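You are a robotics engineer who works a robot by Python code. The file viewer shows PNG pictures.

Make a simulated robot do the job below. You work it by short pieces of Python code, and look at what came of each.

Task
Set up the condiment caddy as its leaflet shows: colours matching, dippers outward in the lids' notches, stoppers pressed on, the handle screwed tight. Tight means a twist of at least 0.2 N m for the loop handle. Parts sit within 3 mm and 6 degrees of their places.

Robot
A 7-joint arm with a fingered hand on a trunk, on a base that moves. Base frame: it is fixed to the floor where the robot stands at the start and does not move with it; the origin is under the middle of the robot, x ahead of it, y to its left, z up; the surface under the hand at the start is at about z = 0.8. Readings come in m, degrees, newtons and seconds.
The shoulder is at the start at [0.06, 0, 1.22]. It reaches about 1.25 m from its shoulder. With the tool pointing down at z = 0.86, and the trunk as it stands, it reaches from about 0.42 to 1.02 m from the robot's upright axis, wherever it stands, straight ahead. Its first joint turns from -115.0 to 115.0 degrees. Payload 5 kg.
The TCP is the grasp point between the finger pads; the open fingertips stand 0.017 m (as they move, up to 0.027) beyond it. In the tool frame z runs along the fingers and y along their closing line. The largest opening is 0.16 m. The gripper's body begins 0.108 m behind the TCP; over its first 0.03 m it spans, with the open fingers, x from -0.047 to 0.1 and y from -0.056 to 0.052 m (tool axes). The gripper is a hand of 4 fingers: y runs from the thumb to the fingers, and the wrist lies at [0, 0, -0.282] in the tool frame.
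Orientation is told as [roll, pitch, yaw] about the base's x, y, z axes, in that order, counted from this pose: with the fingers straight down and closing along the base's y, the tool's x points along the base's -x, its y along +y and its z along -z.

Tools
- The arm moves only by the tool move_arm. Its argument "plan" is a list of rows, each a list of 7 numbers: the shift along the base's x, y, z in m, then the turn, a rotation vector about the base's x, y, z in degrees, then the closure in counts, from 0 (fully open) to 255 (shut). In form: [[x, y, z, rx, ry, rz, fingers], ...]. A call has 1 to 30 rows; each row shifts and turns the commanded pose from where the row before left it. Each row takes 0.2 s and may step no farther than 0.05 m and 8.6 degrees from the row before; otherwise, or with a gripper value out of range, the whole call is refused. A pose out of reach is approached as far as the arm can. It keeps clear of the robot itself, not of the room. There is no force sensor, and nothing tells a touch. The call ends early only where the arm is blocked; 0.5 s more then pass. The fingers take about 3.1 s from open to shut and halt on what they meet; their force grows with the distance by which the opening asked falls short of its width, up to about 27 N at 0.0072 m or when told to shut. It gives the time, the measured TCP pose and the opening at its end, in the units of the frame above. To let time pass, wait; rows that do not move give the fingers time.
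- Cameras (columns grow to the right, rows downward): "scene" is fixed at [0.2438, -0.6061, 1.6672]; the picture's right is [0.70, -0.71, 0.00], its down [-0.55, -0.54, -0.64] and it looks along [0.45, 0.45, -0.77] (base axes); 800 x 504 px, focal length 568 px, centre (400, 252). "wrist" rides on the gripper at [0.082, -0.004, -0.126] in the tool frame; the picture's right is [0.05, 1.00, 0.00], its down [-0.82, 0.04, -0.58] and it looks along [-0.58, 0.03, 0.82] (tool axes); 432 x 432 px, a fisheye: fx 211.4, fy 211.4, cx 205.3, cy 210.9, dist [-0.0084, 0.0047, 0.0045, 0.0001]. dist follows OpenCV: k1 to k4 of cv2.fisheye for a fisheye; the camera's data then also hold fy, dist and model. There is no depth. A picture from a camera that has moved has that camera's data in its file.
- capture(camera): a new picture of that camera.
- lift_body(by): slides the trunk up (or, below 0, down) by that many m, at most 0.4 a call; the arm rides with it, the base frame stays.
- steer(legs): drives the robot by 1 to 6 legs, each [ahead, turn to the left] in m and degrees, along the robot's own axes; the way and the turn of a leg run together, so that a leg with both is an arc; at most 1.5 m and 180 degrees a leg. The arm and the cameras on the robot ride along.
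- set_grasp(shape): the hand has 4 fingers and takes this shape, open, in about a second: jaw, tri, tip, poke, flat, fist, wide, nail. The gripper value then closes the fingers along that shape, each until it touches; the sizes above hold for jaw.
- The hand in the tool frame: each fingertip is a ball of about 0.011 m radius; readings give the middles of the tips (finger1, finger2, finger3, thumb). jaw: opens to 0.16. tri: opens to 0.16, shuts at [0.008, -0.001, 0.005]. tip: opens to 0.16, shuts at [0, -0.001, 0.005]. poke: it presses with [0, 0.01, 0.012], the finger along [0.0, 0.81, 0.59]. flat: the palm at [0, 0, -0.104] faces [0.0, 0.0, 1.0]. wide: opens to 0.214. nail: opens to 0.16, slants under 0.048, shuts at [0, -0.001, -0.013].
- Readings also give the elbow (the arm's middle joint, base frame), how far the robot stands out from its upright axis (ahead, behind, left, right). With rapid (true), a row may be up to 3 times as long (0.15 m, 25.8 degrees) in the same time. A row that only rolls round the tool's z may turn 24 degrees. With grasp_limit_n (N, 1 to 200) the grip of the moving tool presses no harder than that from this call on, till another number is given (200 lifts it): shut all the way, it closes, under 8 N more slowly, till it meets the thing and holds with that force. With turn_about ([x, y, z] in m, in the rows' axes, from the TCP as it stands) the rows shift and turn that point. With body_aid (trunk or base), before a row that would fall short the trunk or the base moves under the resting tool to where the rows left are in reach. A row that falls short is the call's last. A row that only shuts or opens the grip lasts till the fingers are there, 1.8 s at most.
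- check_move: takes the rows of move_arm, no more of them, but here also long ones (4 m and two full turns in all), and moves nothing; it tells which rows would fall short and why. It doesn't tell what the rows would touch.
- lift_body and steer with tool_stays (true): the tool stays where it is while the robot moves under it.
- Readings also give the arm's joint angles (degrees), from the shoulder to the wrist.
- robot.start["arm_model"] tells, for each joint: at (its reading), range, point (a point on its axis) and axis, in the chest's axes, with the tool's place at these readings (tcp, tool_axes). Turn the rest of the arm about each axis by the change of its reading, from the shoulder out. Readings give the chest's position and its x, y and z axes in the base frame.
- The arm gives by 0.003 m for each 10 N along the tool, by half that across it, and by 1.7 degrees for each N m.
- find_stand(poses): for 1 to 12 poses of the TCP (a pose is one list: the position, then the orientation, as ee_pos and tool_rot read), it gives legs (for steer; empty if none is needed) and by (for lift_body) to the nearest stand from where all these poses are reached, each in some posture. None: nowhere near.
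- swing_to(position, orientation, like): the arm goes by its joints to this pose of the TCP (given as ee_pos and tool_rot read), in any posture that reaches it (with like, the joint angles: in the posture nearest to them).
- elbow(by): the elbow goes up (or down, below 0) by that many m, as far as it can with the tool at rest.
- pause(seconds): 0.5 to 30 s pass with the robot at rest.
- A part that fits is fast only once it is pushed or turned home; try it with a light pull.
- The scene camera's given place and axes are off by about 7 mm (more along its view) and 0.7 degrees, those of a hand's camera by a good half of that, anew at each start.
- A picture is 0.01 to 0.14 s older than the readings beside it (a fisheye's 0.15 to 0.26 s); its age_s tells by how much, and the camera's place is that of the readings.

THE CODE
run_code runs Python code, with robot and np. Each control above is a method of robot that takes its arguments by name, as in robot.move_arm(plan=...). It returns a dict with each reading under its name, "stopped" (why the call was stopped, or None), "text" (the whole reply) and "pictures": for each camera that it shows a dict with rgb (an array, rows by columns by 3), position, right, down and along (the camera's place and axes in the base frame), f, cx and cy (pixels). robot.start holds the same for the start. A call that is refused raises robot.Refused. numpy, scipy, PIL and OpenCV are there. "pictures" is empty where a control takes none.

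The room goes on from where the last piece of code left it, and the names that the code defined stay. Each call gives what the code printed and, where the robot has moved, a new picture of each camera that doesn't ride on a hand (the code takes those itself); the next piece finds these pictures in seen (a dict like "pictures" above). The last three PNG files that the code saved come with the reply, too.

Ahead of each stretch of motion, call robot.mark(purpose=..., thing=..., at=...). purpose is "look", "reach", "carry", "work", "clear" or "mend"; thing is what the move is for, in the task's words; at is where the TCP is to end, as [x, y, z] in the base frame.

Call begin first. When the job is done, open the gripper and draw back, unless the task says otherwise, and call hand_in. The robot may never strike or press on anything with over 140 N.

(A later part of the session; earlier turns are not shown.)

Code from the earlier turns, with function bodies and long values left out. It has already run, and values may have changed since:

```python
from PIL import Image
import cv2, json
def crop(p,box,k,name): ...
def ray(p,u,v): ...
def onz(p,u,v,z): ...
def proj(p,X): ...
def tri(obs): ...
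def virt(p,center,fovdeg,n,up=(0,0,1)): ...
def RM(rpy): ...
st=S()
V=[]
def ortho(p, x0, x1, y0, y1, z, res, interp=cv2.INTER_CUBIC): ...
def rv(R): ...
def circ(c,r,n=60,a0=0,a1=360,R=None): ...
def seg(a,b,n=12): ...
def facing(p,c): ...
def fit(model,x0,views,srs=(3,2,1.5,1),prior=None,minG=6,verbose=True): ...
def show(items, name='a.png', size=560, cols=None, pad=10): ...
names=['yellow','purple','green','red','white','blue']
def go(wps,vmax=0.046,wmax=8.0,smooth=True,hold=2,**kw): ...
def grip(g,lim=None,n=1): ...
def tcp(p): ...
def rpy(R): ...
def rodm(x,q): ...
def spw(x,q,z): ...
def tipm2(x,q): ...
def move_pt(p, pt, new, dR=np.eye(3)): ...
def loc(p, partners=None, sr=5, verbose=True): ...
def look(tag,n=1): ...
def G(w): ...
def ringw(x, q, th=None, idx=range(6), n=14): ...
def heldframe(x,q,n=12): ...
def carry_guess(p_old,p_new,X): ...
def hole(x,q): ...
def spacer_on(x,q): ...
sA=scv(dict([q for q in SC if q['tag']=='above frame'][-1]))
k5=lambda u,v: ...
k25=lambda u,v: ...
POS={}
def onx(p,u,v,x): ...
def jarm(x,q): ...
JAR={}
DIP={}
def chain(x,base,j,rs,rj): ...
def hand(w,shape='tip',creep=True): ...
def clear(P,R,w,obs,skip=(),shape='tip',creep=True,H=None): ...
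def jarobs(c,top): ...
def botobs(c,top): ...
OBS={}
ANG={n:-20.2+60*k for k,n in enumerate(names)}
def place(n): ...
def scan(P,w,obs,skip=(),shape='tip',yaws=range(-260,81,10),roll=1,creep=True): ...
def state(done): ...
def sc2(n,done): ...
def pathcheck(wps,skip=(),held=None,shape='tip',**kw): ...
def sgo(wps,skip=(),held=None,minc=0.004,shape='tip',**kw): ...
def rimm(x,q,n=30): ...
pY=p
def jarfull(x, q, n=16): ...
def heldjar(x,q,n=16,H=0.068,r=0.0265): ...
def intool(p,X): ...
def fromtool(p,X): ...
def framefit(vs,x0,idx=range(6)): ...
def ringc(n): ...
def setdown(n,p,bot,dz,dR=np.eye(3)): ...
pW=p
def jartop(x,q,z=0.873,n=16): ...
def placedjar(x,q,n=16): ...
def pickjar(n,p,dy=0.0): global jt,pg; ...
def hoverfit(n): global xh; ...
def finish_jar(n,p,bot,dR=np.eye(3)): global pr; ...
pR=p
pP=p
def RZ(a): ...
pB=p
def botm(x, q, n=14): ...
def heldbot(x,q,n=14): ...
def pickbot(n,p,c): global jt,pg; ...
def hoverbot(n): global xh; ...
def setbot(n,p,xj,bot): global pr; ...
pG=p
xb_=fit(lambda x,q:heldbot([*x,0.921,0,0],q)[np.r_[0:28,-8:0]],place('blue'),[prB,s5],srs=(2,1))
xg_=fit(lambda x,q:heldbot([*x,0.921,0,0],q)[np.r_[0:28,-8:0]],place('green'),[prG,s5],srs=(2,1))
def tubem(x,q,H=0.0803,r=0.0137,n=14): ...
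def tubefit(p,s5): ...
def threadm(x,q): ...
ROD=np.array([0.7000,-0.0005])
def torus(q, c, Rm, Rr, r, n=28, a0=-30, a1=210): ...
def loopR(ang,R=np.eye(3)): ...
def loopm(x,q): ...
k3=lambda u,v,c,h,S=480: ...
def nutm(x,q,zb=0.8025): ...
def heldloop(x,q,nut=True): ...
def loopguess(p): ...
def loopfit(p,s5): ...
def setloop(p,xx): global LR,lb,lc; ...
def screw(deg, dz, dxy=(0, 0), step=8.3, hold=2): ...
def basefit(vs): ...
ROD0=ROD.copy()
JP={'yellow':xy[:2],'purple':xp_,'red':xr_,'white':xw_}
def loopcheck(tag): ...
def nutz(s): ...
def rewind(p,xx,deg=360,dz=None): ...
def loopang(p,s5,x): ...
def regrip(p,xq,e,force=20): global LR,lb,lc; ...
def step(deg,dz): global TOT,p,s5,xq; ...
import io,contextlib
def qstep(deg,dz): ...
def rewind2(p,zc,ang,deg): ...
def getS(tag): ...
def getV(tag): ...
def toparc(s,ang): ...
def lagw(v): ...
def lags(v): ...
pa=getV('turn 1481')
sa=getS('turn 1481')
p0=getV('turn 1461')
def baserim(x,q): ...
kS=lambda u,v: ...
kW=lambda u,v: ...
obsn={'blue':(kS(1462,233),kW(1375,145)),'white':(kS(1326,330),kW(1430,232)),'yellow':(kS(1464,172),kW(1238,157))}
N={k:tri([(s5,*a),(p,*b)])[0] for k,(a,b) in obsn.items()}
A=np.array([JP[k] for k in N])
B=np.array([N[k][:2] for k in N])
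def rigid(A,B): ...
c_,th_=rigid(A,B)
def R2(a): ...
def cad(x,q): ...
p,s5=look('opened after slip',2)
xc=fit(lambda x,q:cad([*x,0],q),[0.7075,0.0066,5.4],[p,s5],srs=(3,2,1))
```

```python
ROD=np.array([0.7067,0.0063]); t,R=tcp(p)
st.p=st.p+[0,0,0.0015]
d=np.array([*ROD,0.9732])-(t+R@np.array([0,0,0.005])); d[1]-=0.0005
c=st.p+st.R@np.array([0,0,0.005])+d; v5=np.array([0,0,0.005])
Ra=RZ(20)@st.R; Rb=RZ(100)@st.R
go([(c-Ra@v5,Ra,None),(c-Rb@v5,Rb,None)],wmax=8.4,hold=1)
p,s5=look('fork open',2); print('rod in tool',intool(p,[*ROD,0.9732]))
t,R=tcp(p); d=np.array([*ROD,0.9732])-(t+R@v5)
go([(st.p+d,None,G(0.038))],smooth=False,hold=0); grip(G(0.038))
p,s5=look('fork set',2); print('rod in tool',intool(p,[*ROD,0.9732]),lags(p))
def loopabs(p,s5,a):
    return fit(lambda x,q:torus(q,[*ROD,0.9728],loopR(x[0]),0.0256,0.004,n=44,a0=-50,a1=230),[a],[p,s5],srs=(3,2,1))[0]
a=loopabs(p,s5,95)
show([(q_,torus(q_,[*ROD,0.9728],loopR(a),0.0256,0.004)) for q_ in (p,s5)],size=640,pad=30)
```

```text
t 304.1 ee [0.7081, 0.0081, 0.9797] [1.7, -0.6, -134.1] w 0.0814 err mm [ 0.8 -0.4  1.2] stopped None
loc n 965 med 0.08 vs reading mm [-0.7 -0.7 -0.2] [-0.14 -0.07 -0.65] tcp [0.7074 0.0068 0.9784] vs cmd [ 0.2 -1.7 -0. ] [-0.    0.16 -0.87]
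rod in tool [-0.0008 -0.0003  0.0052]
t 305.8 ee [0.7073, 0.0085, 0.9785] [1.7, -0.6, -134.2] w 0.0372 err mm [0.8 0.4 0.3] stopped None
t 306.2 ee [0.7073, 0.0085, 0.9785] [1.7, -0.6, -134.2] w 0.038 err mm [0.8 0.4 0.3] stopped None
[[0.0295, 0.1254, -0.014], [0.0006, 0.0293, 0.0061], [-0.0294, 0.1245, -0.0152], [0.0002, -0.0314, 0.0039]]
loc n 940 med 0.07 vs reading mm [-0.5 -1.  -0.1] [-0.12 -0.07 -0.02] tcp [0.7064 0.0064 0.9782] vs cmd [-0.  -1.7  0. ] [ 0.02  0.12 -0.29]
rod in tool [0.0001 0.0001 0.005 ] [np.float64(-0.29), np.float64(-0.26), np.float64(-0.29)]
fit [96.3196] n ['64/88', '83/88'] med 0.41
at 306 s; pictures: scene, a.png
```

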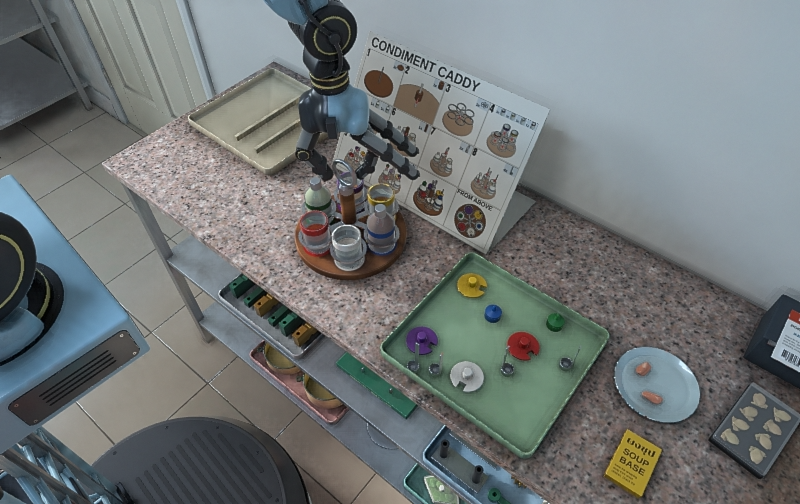

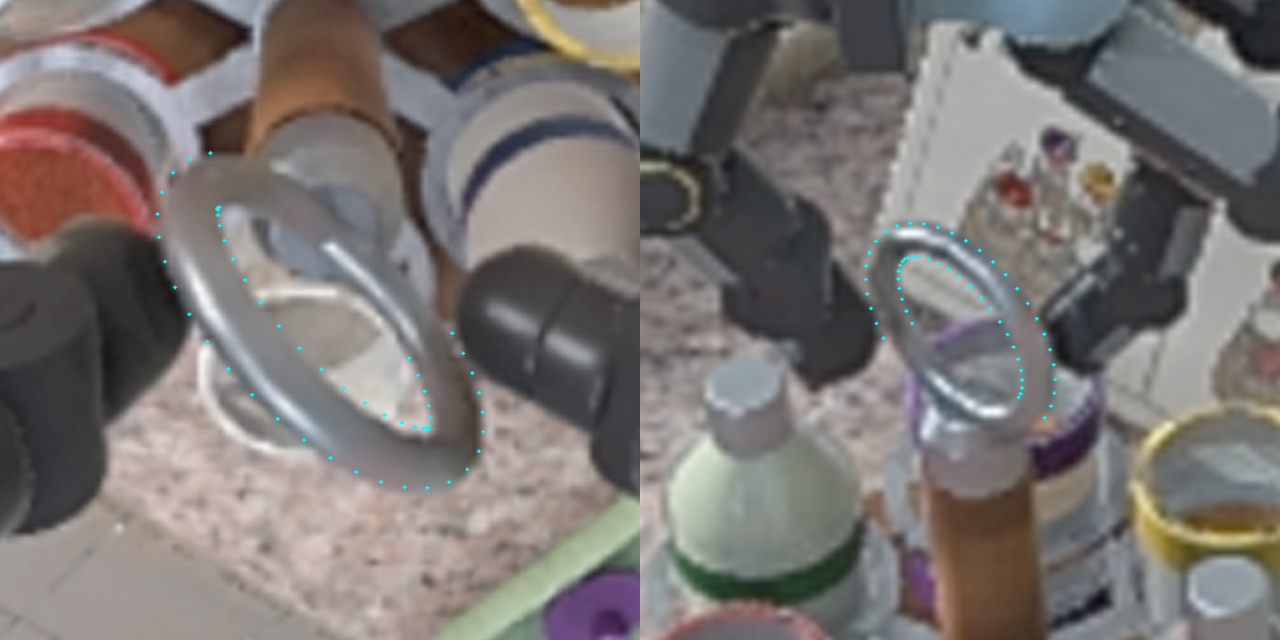

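```python
lc=v5.copy(); robot.mark(purpose='work',thing='loop handle',at=[*ROD,0.978])
def fstep(deg,a):
    global p,s5
    f=io.StringIO()
    with contextlib.redirect_stdout(f):
        screw(deg,0,step=4,hold=2); p,s5=look('fork',2); a=loopabs(p,s5,a); x=fit(lambda x,q:cad([*x,0],q),xc,[p,s5],srs=(3,2,1))
    y=rpy(tcp(p)[1])[2]
    print('yaw',y.round(1),'loop',round(a,1),'offset',round((y+90-a)%180,1),'lags',np.array(lags(p)),'base',x.round(4),'w',st.last['grip_width'],'vs cmd',((tcp(p)[0]-p['cp'])*1e3).round(1))
    return a,lags(p)[2],x
a,l0,x=fstep(9,a)
a,l,x=fstep(8,a-5)
a,l,x=fstep(6,a-5)
show([(q_,torus(q_,[*ROD,0.9728],loopR(a),0.0256,0.004)) for q_ in (p,s5)],size=560,pad=30)
```

```text
yaw -142.9 loop 96.4 offset 30.7 lags [ 0.01 -0.02  0.01] base [0.7073 0.0061 5.7065] w 0.0381 vs cmd [ 0.5 -1.4  0.5]
yaw -150.5 loop 95.1 offset 24.4 lags [0.41 0.47 0.38] base [0.7071 0.0061 5.6359] w 0.0392 vs cmd [ 0.7 -2.2  0.4]
yaw -156.6 loop 89.1 offset 24.3 lags [0.31 0.37 0.33] base [0.7071 0.006  5.6133] w 0.039 vs cmd [ 0.4 -1.5  0.6]
at 311 s; pictures: scene, a.png
```

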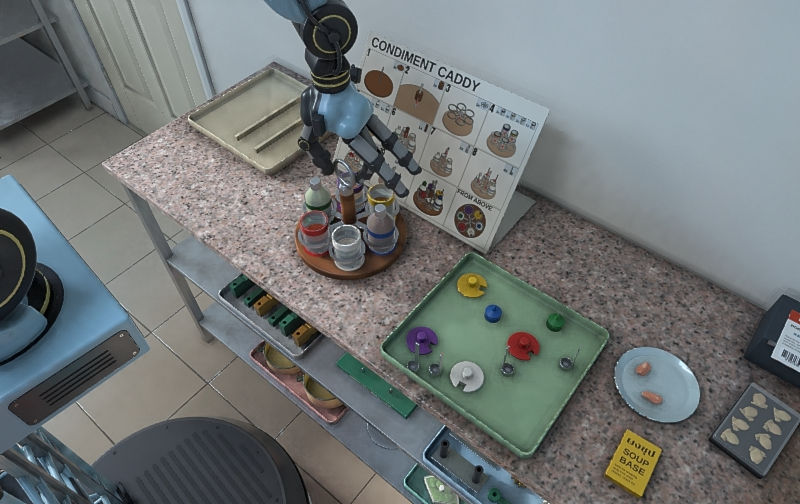

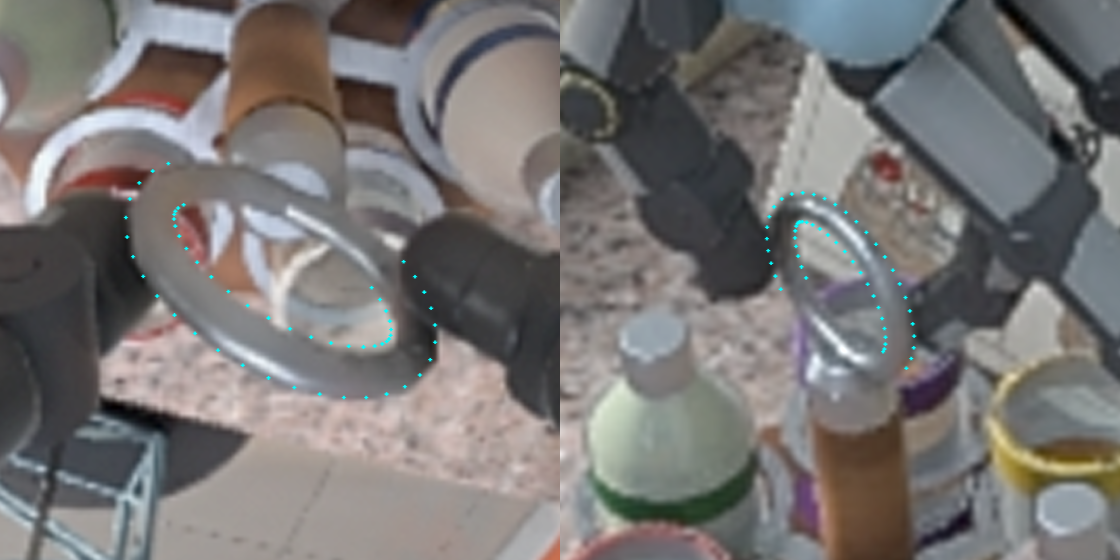

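```python
for i in range(6):
    a,l,x=fstep(7,a-6)
    off=(rpy(tcp(p)[1])[2]+90-a)%180
    if l>0.7 or x[2]<4.6 or off<17: break
show([(q_,torus(q_,[*ROD,0.9728],loopR(a),0.0256,0.004)) for q_ in (p,s5)],size=560,pad=30)
```

```text
yaw -163.5 loop 81.6 offset 25.0 lags [0.41 0.41 0.45] base [0.7071 0.0061 5.3859] w 0.0397 vs cmd [ 0.3 -1.7  0.3]
yaw -170.3 loop 74.3 offset 25.4 lags [0.61 0.71 0.6 ] base [0.707  0.0061 5.251 ] w 0.0365 vs cmd [ 0.6 -1.4  0.6]
yaw -177.3 loop 66.4 offset 26.3 lags [0.51 0.6  0.58] base [0.7069 0.0062 5.2442] w 0.0377 vs cmd [ 0.5 -1.6  0.2]
yaw 175.8 loop 59.8 offset 26.0 lags [0.51 0.53 0.73] base [0.7072 0.0063 5.3551] w 0.0385 vs cmd [ 0.6 -2.1 -0.1]
at 316 s; pictures: scene, a.png
```

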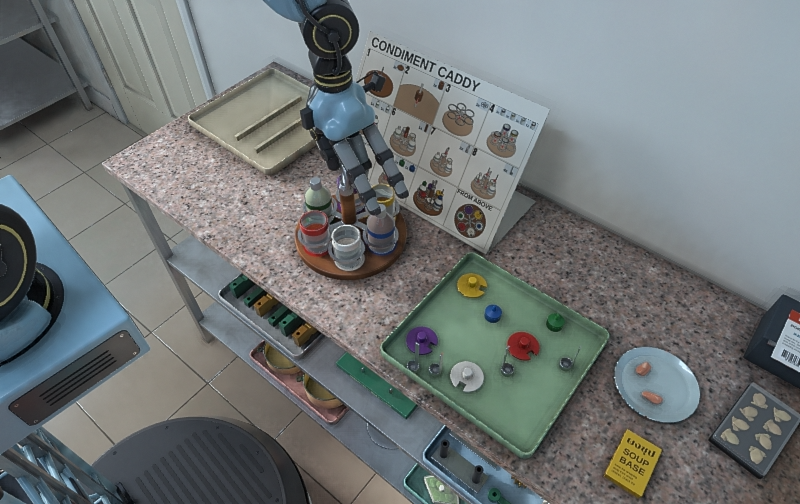

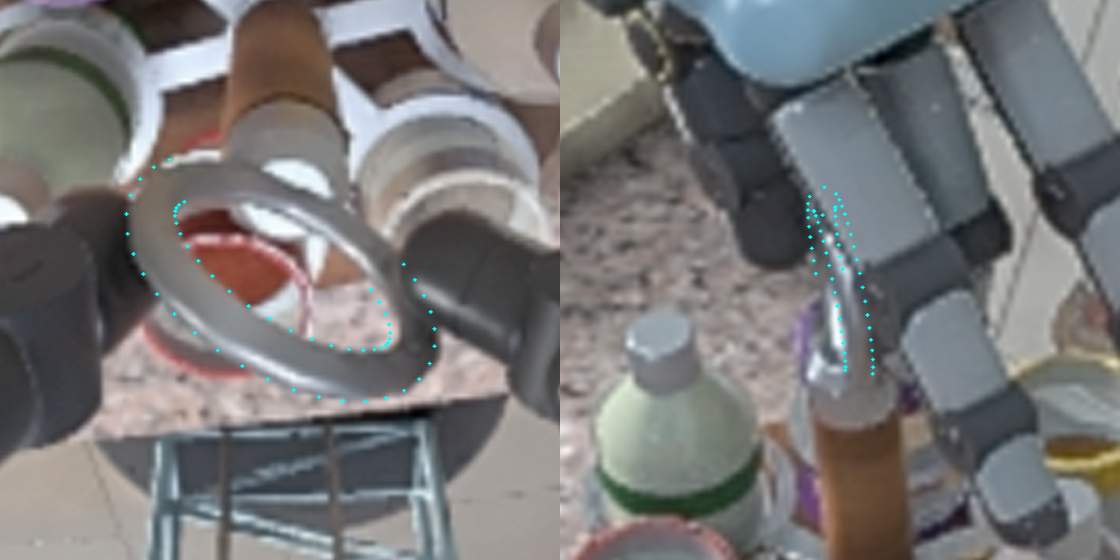

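```python
for i in range(3):
    a,l,x=fstep(8,a-7)
    off=(rpy(tcp(p)[1])[2]+90-a)%180
    if lags(p)[1]>0.72 or x[2]<4.4 or off<17: break
show([(q_,torus(q_,[*ROD,0.9728],loopR(a),0.0256,0.004)) for q_ in (p,s5)],size=560,pad=30)
```

```text
yaw 168.1 loop 52.8 offset 25.4 lags [0.91 1.12 1.04] base [0.7071 0.0063 5.3599] w 0.0386 vs cmd [ 0.7 -1.7 -0.4]
at 318 s; pictures: scene, a.png
```

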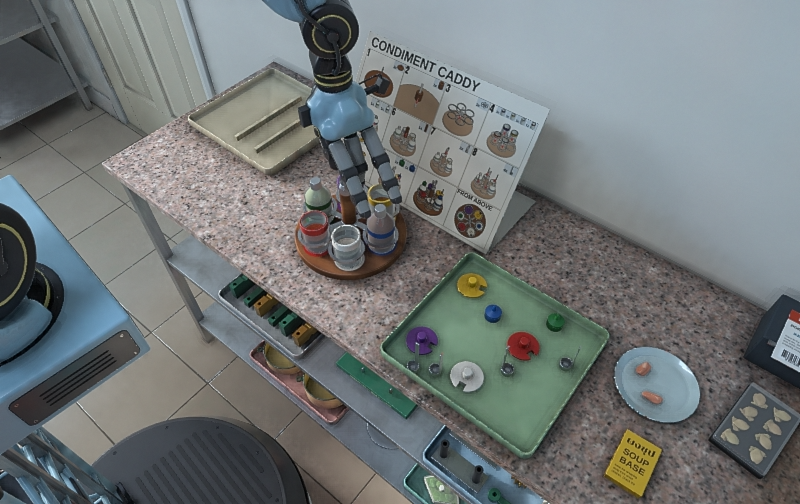

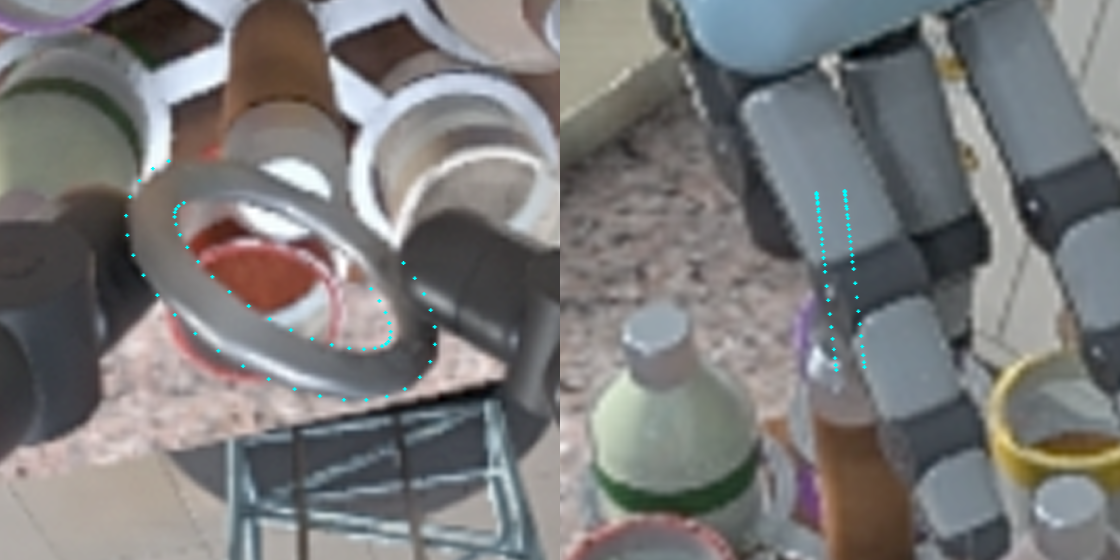

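```python
robot.mark(purpose='clear',thing='loop handle',at=[*ROD,1.03])
c=st.p+st.R@v5; Rb=RZ(9)@st.R
go([(c-Rb@v5,Rb,G(0.045)),(None,None,G(0.07))],smooth=False,wmax=4.6,hold=2)
p,s5=look('handle released',2); print(lags(p)); LOOPA=loopabs(p,s5,53)
its=[]
for n_,vs_ in (('A',[pP,pW,pB]),('B',[pP,pW,pB]),('C',[pY,pR,pG]),('D',[pY,pP,pG])):
    a_,b_=DIP[n_]
    for q in vs_: 
        uv=proj(q,np.array([a_,b_])); its.append((q,np.array([a_,b_]),(a_+b_)/2,max(22,np.abs(uv[0]-uv[1]).max()/2+14)))
show(its,size=400,cols=3)
```

```text
t 319.3 ee [0.7066, 0.008, 0.9787] [1.8, -0.6, 175.7] w 0.0695 err mm [-0.  -0.1  0.5] stopped None
loc n 933 med 0.04 vs reading mm [ 0.2 -1.7  0.3] [-0.02  0.05  0.03] tcp [0.7068 0.0061 0.9783] vs cmd [ 0.2 -2.1  0. ] [ 0.12  0.09 -0.3 ]
[np.float64(-0.39), np.float64(-0.26), np.float64(-0.3)]
fit [54.0509] n ['61/88', '64/88'] med 0.38
at 319 s; pictures: scene, a.png
```

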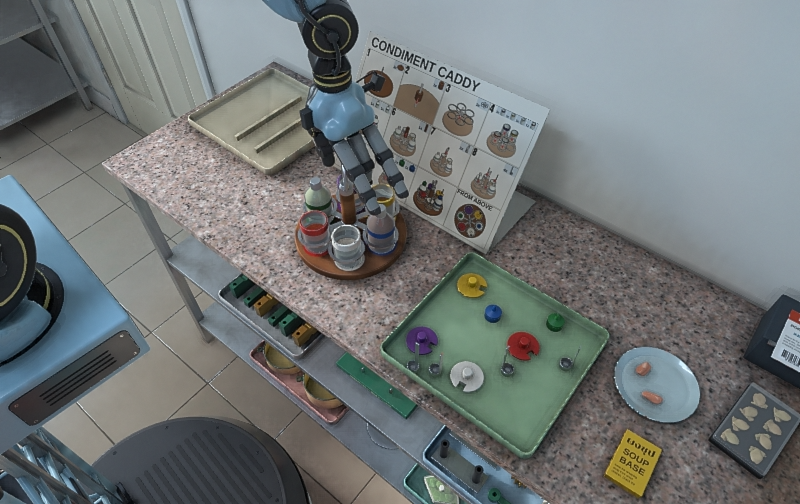

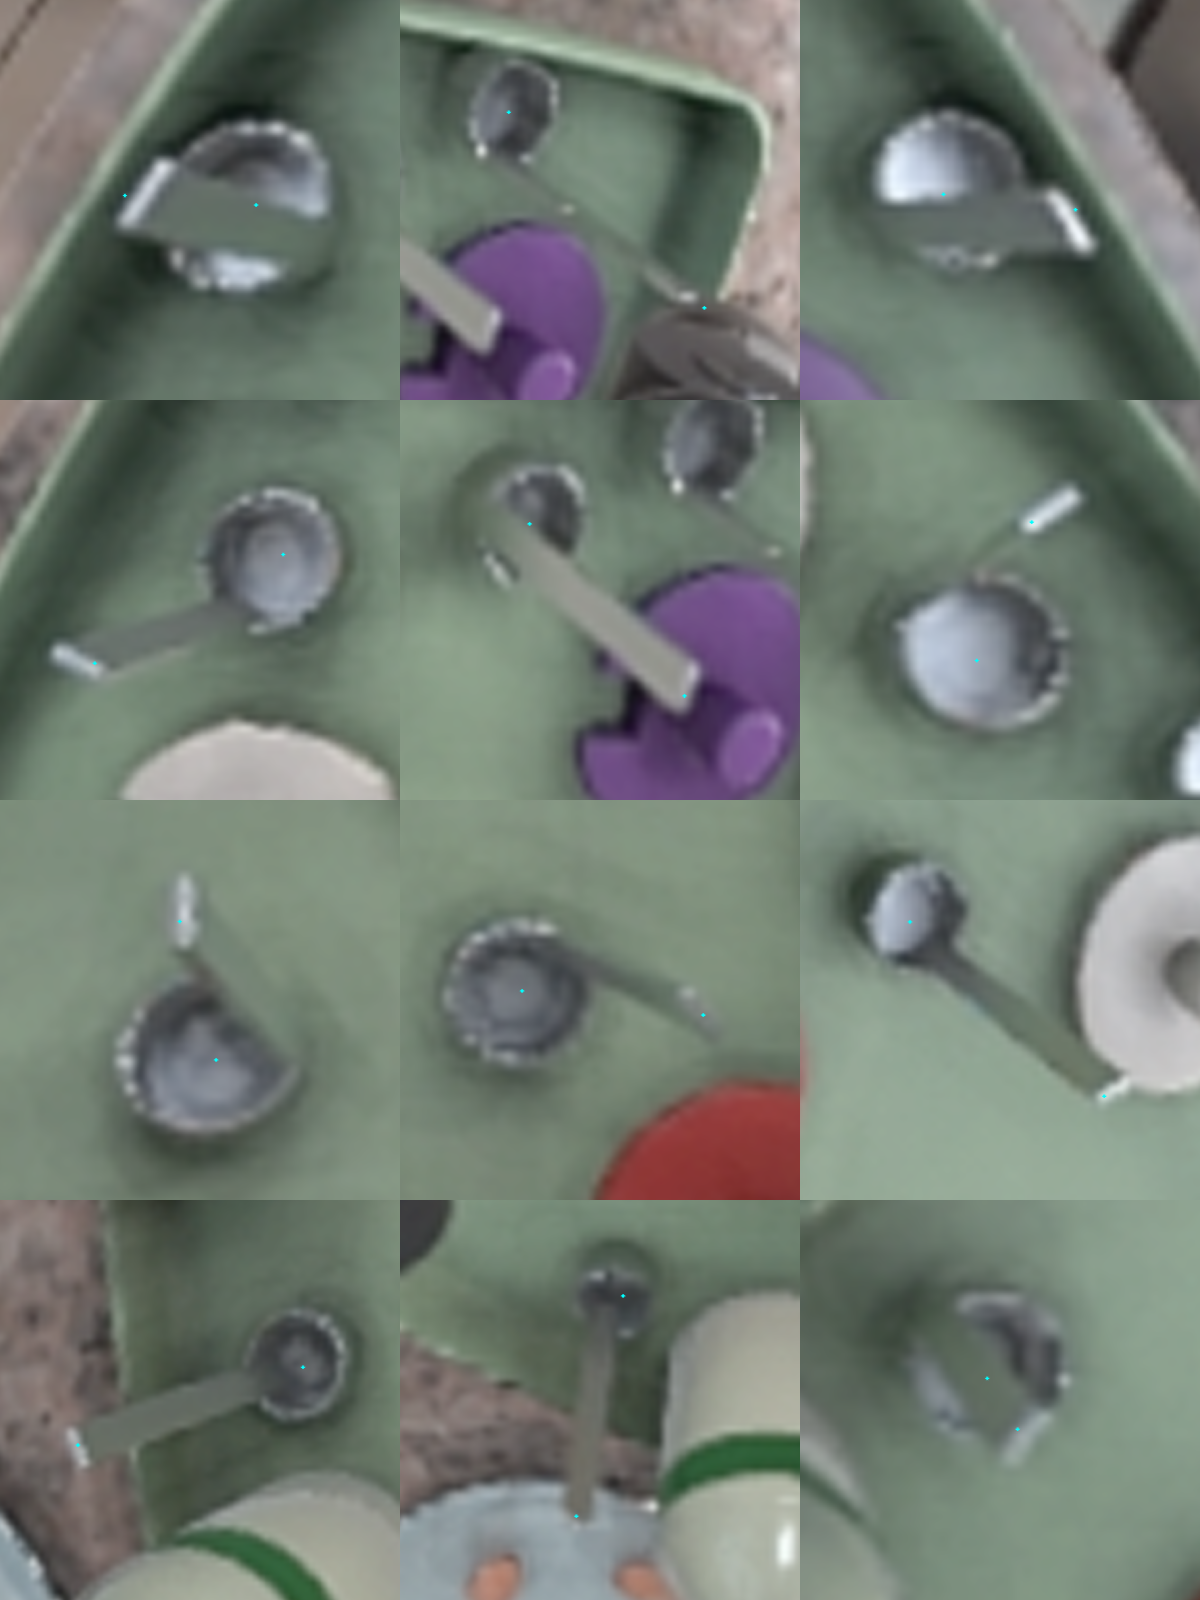

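```python
def tile_uv(it,u,v,size=400):
    q,_,c,h=it; c=proj(q,c); return c+(np.array([u,v])-size/2)*2*h/size
clicks={'A':[(0,(168,162),(125,224)),(2,(255,192),(290,248))],'B':[(3,(54,253),(103,273)),(4,(297,265),(283,308)),(5,(227,125),(279,91))],
'C':[(6,(184,77),(184,148)),(7,(285,192),(318,232)),(8,(300,300),(330,278))],'D':[(9,(72,232),(85,265)),(10,(168,318),(190,320)),(11,(205,263),(250,213))]}
D2={}
for n_,cl in clicks.items():
    X,e=tri([(its[i][0],*(tile_uv(its[i],*a_)+tile_uv(its[i],*b_))/2) for i,a_,b_ in cl]); angs=[]
    for i,a_,b_ in cl:
        d=onz(its[i][0],*tile_uv(its[i],*a_),X[2])-onz(its[i][0],*tile_uv(its[i],*b_),X[2]); angs.append((round(np.degrees(np.arctan2(d[1],d[0]))%180-90,1),round(np.linalg.norm(d)*1e3,1)))
    vs_=[its[i][0] for i in range('ABCD'.index(n_)*3,'ABCD'.index(n_)*3+3)]
    bw=fit(lambda x,q:circ(x[:3],x[3],24),[*DIP[n_][1][:2],0.813,0.0105],vs_,srs=(2,1.5,1),prior=[1,1,0.002,0.001])
    D2[n_]=(X,bw); print(n_,X,e,angs,'offset',np.linalg.norm(X[:2]-bw[:2]).round(4),np.degrees(np.arctan2(*(X-bw[:3])[1::-1])).round(1))
def fillm(x,q): f=facing(q,x[:2]); return circ(x[:3],x[3],20,f+120,f+240)
for nme,vs_ in (('purple',[pP,pY,sA,pR]),('red',[pR,pY,sA]),('yellow',[pY,sA,V[1]]),('white',[pW,sA])):
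    c=JAR[nme]; print(nme,end=' '); x=fit(lambda x,q:fillm([c[0],c[1],x[0],x[1]],q),[0.842,0.023],vs_,srs=(5,3,2,1),prior=[1,0.002])
show([(q,fillm([c[0],c[1],*x],q),[c[0],c[1],0.86],40) for q in vs_],size=500)
```

```text
fit [ 0.577  -0.2938  0.8131  0.0103] n ['19/24', '24/24', '19/24'] med 0.27
A [ 0.5879 -0.2928  0.8766] [array([-0.4, -0.2]), array([-0.4,  0.2])] [(np.float64(3.7), np.float64(6.6)), (np.float64(5.3), np.float64(6.6))] offset 0.011 5.0
fit [ 0.6001 -0.3246  0.8128  0.01  ] n ['23/24', '21/24', '21/24'] med 0.24
B [ 0.6007 -0.3336  0.8752] [array([-0.3, -0.5]), array([0.1, 0.1]), array([-0.7, -0. ])] [(np.float64(-76.6), np.float64(6.5)), (np.float64(-83.9), np.float64(6.4)), (np.float64(-82.3), np.float64(6.4))] offset 0.009 -85.9
fit [ 0.6859 -0.4106  0.8115  0.0102] n ['19/24', '23/24', '23/24'] med 0.25
C [ 0.6849 -0.4012  0.8739] [array([-0.6, -0.5]), array([-0.4, -0.6]), array([-0.5,  0.6])] [(np.float64(-82.6), np.float64(7.1)), (np.float64(-82.4), np.float64(5.9)), (np.float64(-82.0), np.float64(6.3))] offset 0.0095 96.2
fit [ 0.7649 -0.4748  0.8123  0.0103] n ['23/24', '12/24', '19/24'] med 0.18
D [ 0.7671 -0.4832  0.8737] [array([-0.1, -0.3]), array([-0.1, -0. ]), array([-0.3,  0.4])] [(np.float64(-68.8), np.float64(5.7)), (np.float64(-53.8), np.float64(4.8)), (np.float64(-70.6), np.float64(7.0))] offset 0.0087 -75.1
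purple fit [0.8359 0.024 ] n ['20/20', '20/20', '20/20', '20/20'] med 0.15
red fit [0.8376 0.0228] n ['20/20', '20/20', '20/20'] med 0.13
yellow fit [0.8378 0.0231] n ['20/20', '20/20', '20/20'] med 0.12
white fit [0.8356 0.0247] n ['19/20', '16/20'] med 0.25
at 319 s; pictures: a.png
```

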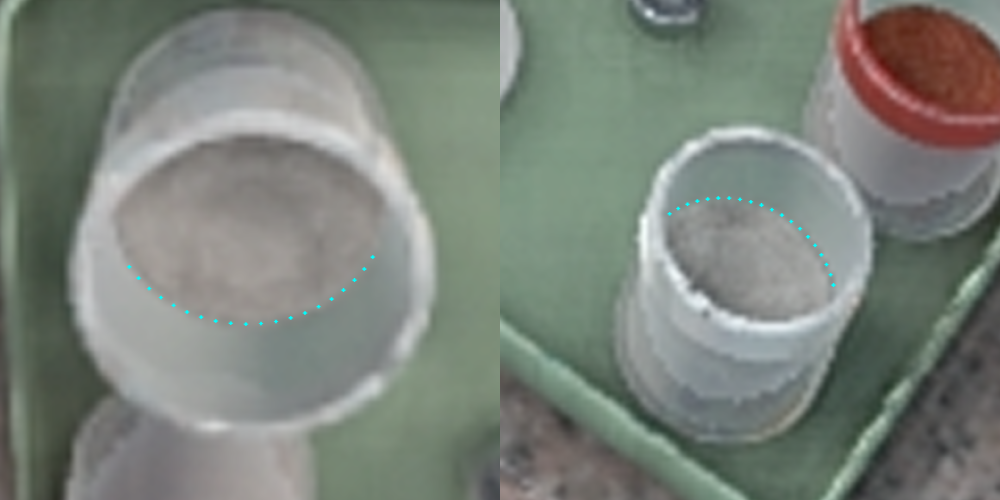

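```python
def lidm(x,q,n=26):
    # cx,cy,ztop,r,notch dir,notch half width,notch inner radius,knob z,knob r
    c=np.array(x[:3]); a=np.radians(x[4]); u=np.array([np.cos(a),np.sin(a),0]); v=np.array([-u[1],u[0],0]); f=facing(q,c)
    C=circ(c,x[3],n,f+95,f+265); keep=np.abs((np.degrees(np.arctan2(C[:,1]-c[1],C[:,0]-c[0]))[:]-np.linspace(0,0,n)-x[4]+180)%360-180)>-1
    L=[C,seg(c+u*(x[6]+0.0015)+v*x[5],c+u*(x[3]-0.003)+v*x[5],6),seg(c+u*(x[6]+0.0015)-v*x[5],c+u*(x[3]-0.003)-v*x[5],6),seg(c+u*x[6]-v*(x[5]-0.0015),c+u*x[6]+v*(x[5]-0.0015),6),circ([c[0],c[1],x[7]],x[8],14)]
    return np.vstack(L)
tiles=[]
for nme,q in (('lid white',pR),('lid white',pP),('lid purple',pP),('lid red',pY),('lid red',pG),('lid yellow',pY)):
    c=POS[nme]; o=ortho(q,c[0]-0.04,c[0]+0.04,c[1]-0.04,c[1]+0.04,0.811,0.00016)[0][:500,:500]; tiles.append((255*(o/255.)**0.7).astype(np.uint8))
Image.fromarray(np.vstack([np.hstack(tiles[:3]),np.hstack(tiles[3:])])).save('a.png')
show([(q,POS[nme][None],POS[nme]-[0,0,0.01],h) for nme,q,h in (('lid white',sA,22),('lid purple',pG,22),('lid white',pG,26),('lid yellow',pR,26),('stop blue',pP,16),('stop green',pY,18))],name='b.png',size=460)
qq=[v for v in V if v['tag']=='above purple'][0]
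Image.fromarray(virt(qq,qq['position']+ray(qq,949/2.5,412/2.5),16,800)).save('c.png')
```

```text
at 319 s; pictures: a.png, b.png, c.png
```

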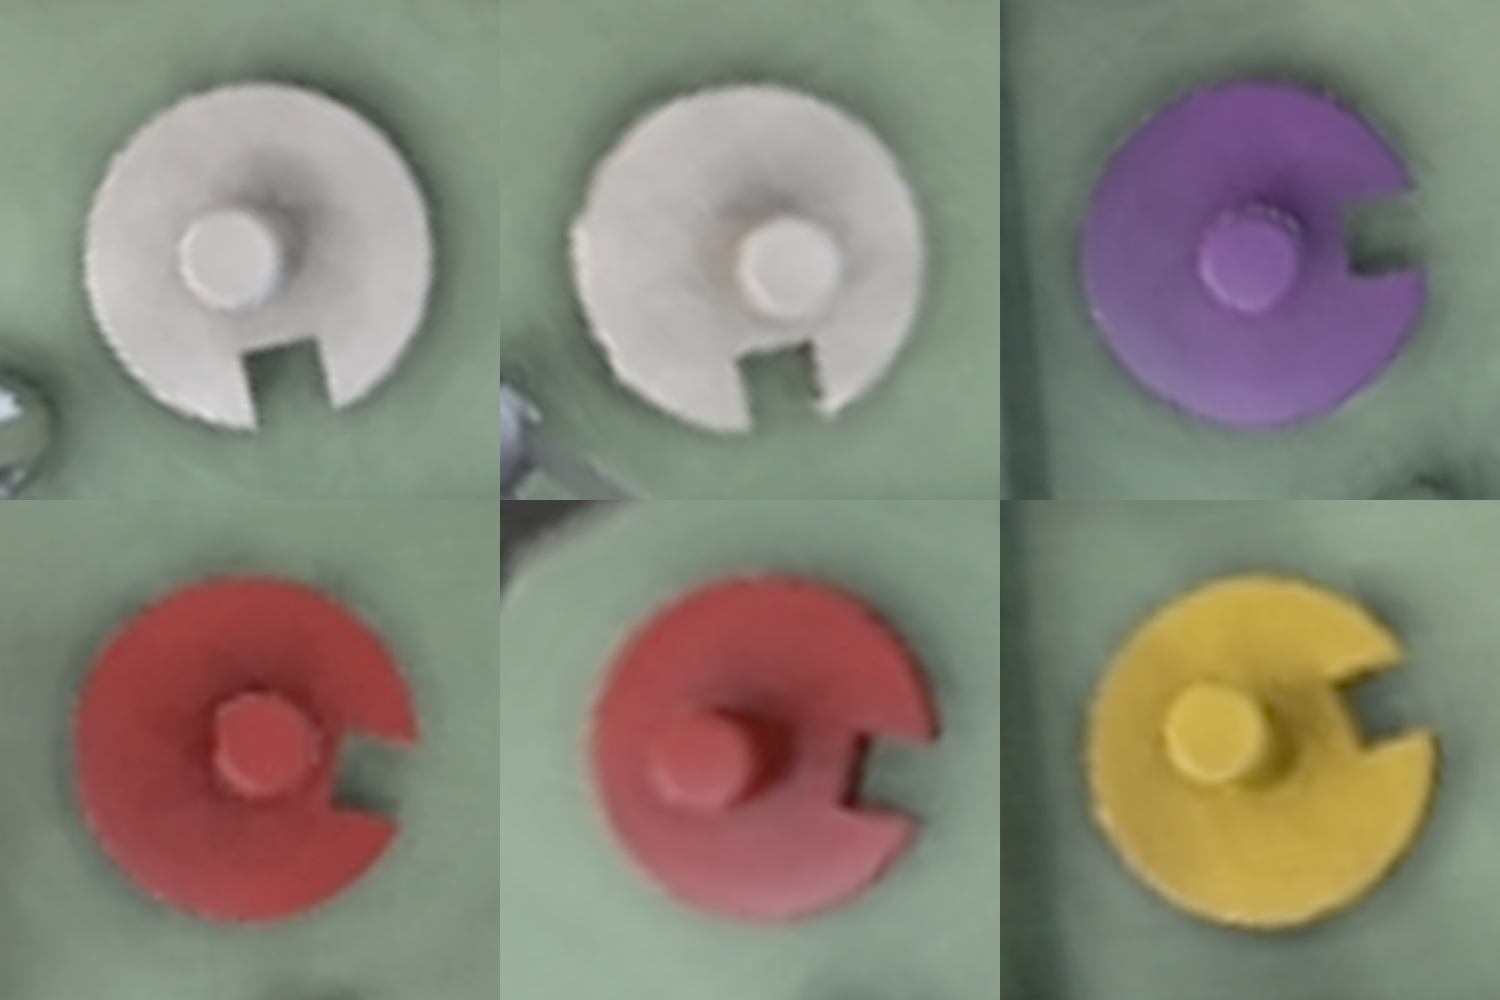

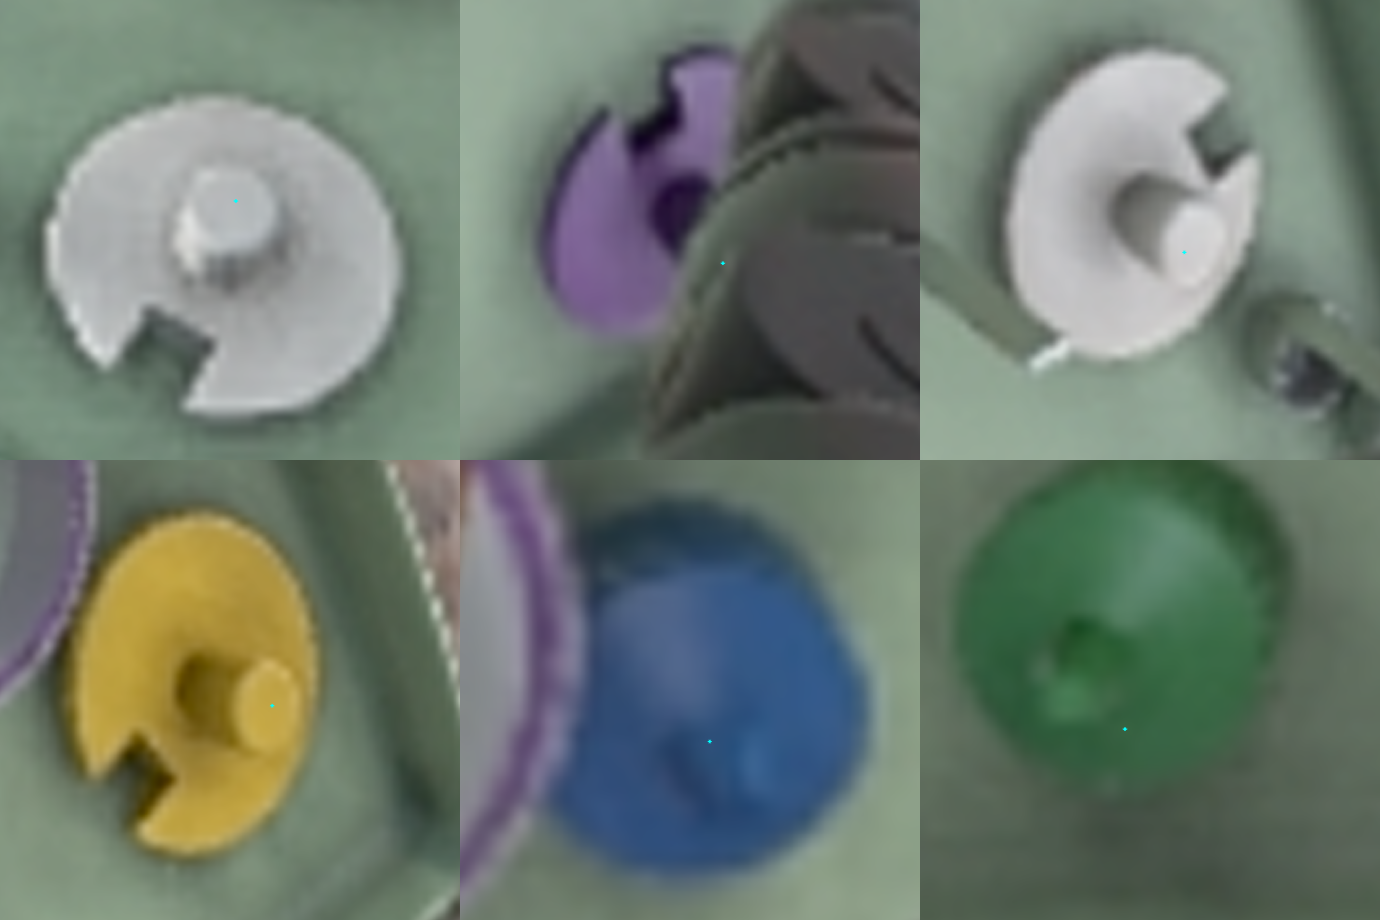

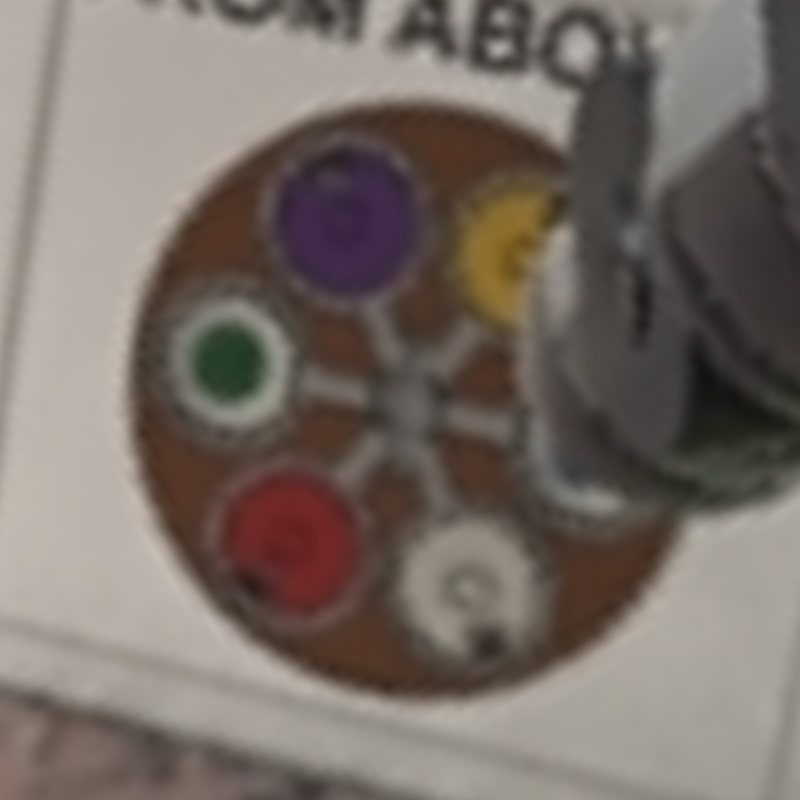

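```python
CC=np.array([0.7070,0.0062]); CT=5.35
JN={k:CC+R2(CT)@(JP[k]-ROD0) for k in JP}; OUT={k:ANG[k]+CT for k in names}
def U(a): return np.array([np.cos(np.radians(a)),np.sin(np.radians(a))])
for k in ('yellow','purple','red','white'): OBS[k]=jarobs(JN[k],0.8875)
OBS['bluebot']=botobs(JN['blue'],0.921); OBS['greenbot']=botobs(JN['green'],0.921)
OBS['rod']=[(*CC,0.0137,0.948)]; OBS.pop('tube',None)
OBS['loop']=[(*(CC+s*U(53)),0.0042,0.9735+np.sqrt(max(0.0298**2-s*s,0))) for s in np.linspace(-0.0256,0.0256,11)]
DDIR={'A':4.5,'B':-82,'C':97.5,'D':-71}
for k,(X,bw) in D2.items(): OBS['dip'+k]=[(*X[:2],0.0036,0.8755),(*bw[:2],0.011,0.813)]
vp=np.array([0,-0.0002,0.005])
def near(O,c): return {m:v for m,v in O.items() if np.hypot(v[0][0]-c[0],v[0][1]-c[1])<0.2}
for shape in ('tip','jaw'):
    H=hand(0.014,shape)
    for lean in (-40,-30,-20,0,20,30,40):
        s=f'{shape} {lean:4d} '
        for k,(X,bw) in D2.items():
            R=RM([5.5,lean,DDIR[k]-90]); O=near(OBS,X); 
            if k=='B': O.pop('dipA')
            d=clear(np.array([*X[:2],0.867])-R@vp,R,0,O,('dip'+k,),H=H); s+=f'{k}:{d[0]*1e3:.0f} '
        for j in ('yellow','purple','red','white'):
            X=JN[j]+0.0193*U(OUT[j]); R=RM([5.5,lean,OUT[j]-90]); d=clear(np.array([*X,0.916])-R@vp,R,0,near(OBS,X),(),H=H); s+=f'| {j}:{d[0]*1e3:.0f} {d[1]} '
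        print(s)
```

```text
tip  -40 A:29 B:7 C:8 D:54 | yellow:-9 spare-leaflet | purple:6 thumb-loop | red:0 thumb-loop | white:6 thumb-loop 
tip  -30 A:29 B:14 C:14 D:54 | yellow:-8 spare-leaflet | purple:-1 thumb-loop | red:-1 thumb-loop | white:-0 thumb-loop 
tip  -20 A:29 B:19 C:20 D:54 | yellow:-8 spare-leaflet | purple:-8 thumb-loop | red:0 thumb-loop | white:-8 thumb-loop 
tip    0 A:28 B:32 C:33 D:54 | yellow:-9 spare-leaflet | purple:-15 thumb-loop | red:6 thumb-rod | white:-15 thumb-loop 
tip   20 A:27 B:38 C:40 D:46 | yellow:-2 spare-leaflet | purple:-1 thumb-loop | red:8 thumb-rod | white:-1 thumb-loop 
tip   30 A:25 B:38 C:42 D:40 | yellow:2 spare-leaflet | purple:-0 spare-leaflet | red:10 thumb-rod | white:6 thumb-loop 
tip   40 A:22 B:38 C:36 D:35 | yellow:1 spare-leaflet | purple:-4 spare-leaflet | red:13 thumb-rod | white:13 thumb-loop 
jaw  -40 A:10 B:15 C:19 D:54 | yellow:1 thumb-loop | purple:6 thumb-loop | red:0 thumb-loop | white:6 thumb-loop 
jaw  -30 A:5 B:19 C:24 D:54 | yellow:-0 thumb-loop | purple:-1 thumb-loop | red:-1 thumb-loop | white:-0 thumb-loop 
jaw  -20 A:2 B:23 C:27 D:54 | yellow:0 thumb-loop | purple:-8 thumb-loop | red:0 thumb-loop | white:-8 thumb-loop 
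jaw    0 A:0 B:33 C:35 D:54 | yellow:7 thumb-rod | purple:-15 thumb-loop | red:6 thumb-rod | white:-15 thumb-loop 
jaw   20 A:2 B:38 C:33 D:46 | yellow:8 thumb-rod | purple:-1 thumb-loop | red:8 thumb-rod | white:-1 thumb-loop 
jaw   30 A:4 B:38 C:31 D:40 | yellow:10 thumb-rod | purple:6 thumb-loop | red:10 thumb-rod | white:6 thumb-loop 
jaw   40 A:6 B:32 C:28 D:35 | yellow:9 spare-yellow | purple:9 spare-purple | red:9 spare-red | white:9 spare-white
at 319 s; pictures: none, as the robot has not moved
```

```python
for w_ in (0.012,0.016):
  H=hand(w_,'jaw')
  for lean in (30,35,40):
    s=f'{w_} {lean} '
    for k in 'AB':
        X=D2[k][0]; R=RM([5.5,lean,DDIR[k]-90]); d=clear(np.array([*X[:2],0.868])-R@vp,R,0,near(OBS,X),('dip'+k,),H=H); s+=f'{k}:{d[0]*1e3:.1f} {d[1]} '
    print(s)
def chk(poses):
    rows=[]; p_=st.p.copy(); R_=st.R.copy()
    for P,R in poses:
        v=np.degrees(rv(R@R_.T)); rows.append([*map(float,np.asarray(P)-p_),*map(float,v),st.g]); p_=np.asarray(P); R_=R
    print(robot.check_move(plan=rows)['text'].split('\n')[0])
def dpose(k,z=0.868,lean=36): R=RM([5.5,lean,DDIR[k]-90]); return np.array([*D2[k][0][:2],z])-R@vp,R
def jpose(j,z=0.917,lean=36): R=RM([5.5,lean,OUT[j]-90]); return np.array([*(JN[j]+0.0193*U(OUT[j])),z])-R@vp,R
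chk([(st.p+[0,0,0.06],st.R),dpose('D',0.93),dpose('D'),dpose('D',0.98),jpose('white',0.98),jpose('white')])
chk([(st.p+[0,0,0.06],st.R),dpose('A',0.93),dpose('A'),jpose('yellow',0.98),jpose('yellow'),dpose('B',0.95),dpose('B'),jpose('purple',0.98),jpose('purple')])
chk([(st.p+[0,0,0.06],st.R),jpose('purple',0.98),dpose('C',0.93),dpose('C'),jpose('red',0.98),jpose('red')])
```

```text
0.012 30 A:3.3 spare-dipB B:-3.5 thumb-dipA 
0.012 35 A:4.4 spare-dipB B:-4.0 thumb-dipA 
0.012 40 A:5.5 spare-dipB B:-4.3 thumb-dipA 
0.016 30 A:4.2 spare-dipB B:-4.2 thumb-dipA 
0.016 35 A:5.4 spare-dipB B:-4.7 thumb-dipA 
0.016 40 A:6.6 spare-dipB B:-5.2 thumb-dipA 
every row is in reach
every row is in reach
every row is in reach
at 319 s; pictures: scene
```

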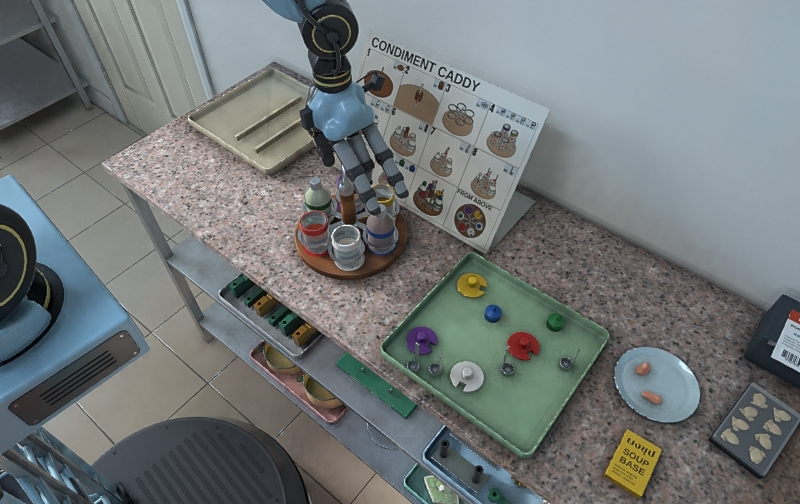

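```python
OBS['loop']=[(*(CC+s*U(53)),0.0042,0.9735+np.sqrt(max(0.0298**2-s*s,0))) for s in np.linspace(-0.0256,0.0256,11)]
P,R=dpose('A',0.905); robot.mark(purpose='reach',thing='dipper',at=list(dpose('A')[0]))
wps=[(st.p+[0,0,0.055],None,None,0.028),([0.64,-0.18,1.02],RM([4,20,-125]),G(0.04)),(P+[0.003,0.006,0.02],R,G(0.016),0.04),(P,R,None,0.012)]
sgo(wps)
p,s5=look('above A',2); pA=p; print(p['tips'],st.last['joint angles'])
def stem(top,d,L=0.06,n=8,ax=np.array([0,0,1.])):
    u=np.array([*U(d),0]); v=np.cross(ax,u); v/=np.linalg.norm(v); top=np.asarray(top)
    return np.vstack([seg(top+v*0.0034,top+v*0.0034-ax*L,n),seg(top-v*0.0034,top-v*0.0034-ax*L,n)])
X,bw=D2['A']
crop(p,(0,0,432,432),2.5,'b.png')
show([(p,np.vstack([stem(X,DDIR['A'],n=3),circ(bw[:3],0.0105,10)]),X,30),(s5,np.vstack([stem(X,DDIR['A'],n=3)]),X,40)],size=640)
```

```text
min clearance (np.float64(0.0112), 'finger-loop', array([0.707, 0.008, 0.985]))
t 323.8 ee [0.5876, -0.2975, 0.9097] [5.2, 36.0, -85.7] w 0.016 err mm [-0.3 -1.7  0.7] stopped None
loc n 525 med 0.04 vs reading mm [-0.3 -0.8 -1. ] [ 0.03  0.02 -0.05] tcp [ 0.5877 -0.2981  0.9079] vs cmd [-0.2 -2.4 -1.1] [0.   0.32 0.03]
[[ 0.0295  0.1254 -0.014 ]
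 [-0.0004  0.0182  0.0071]
 [-0.0302  0.1257 -0.0152]
 [-0.0002 -0.021   0.0036]] [32.1, 48.0, -20.2, 109.2, 45.0, 63.7, -87.0]
at 324 s; pictures: scene, b.png, a.png
```

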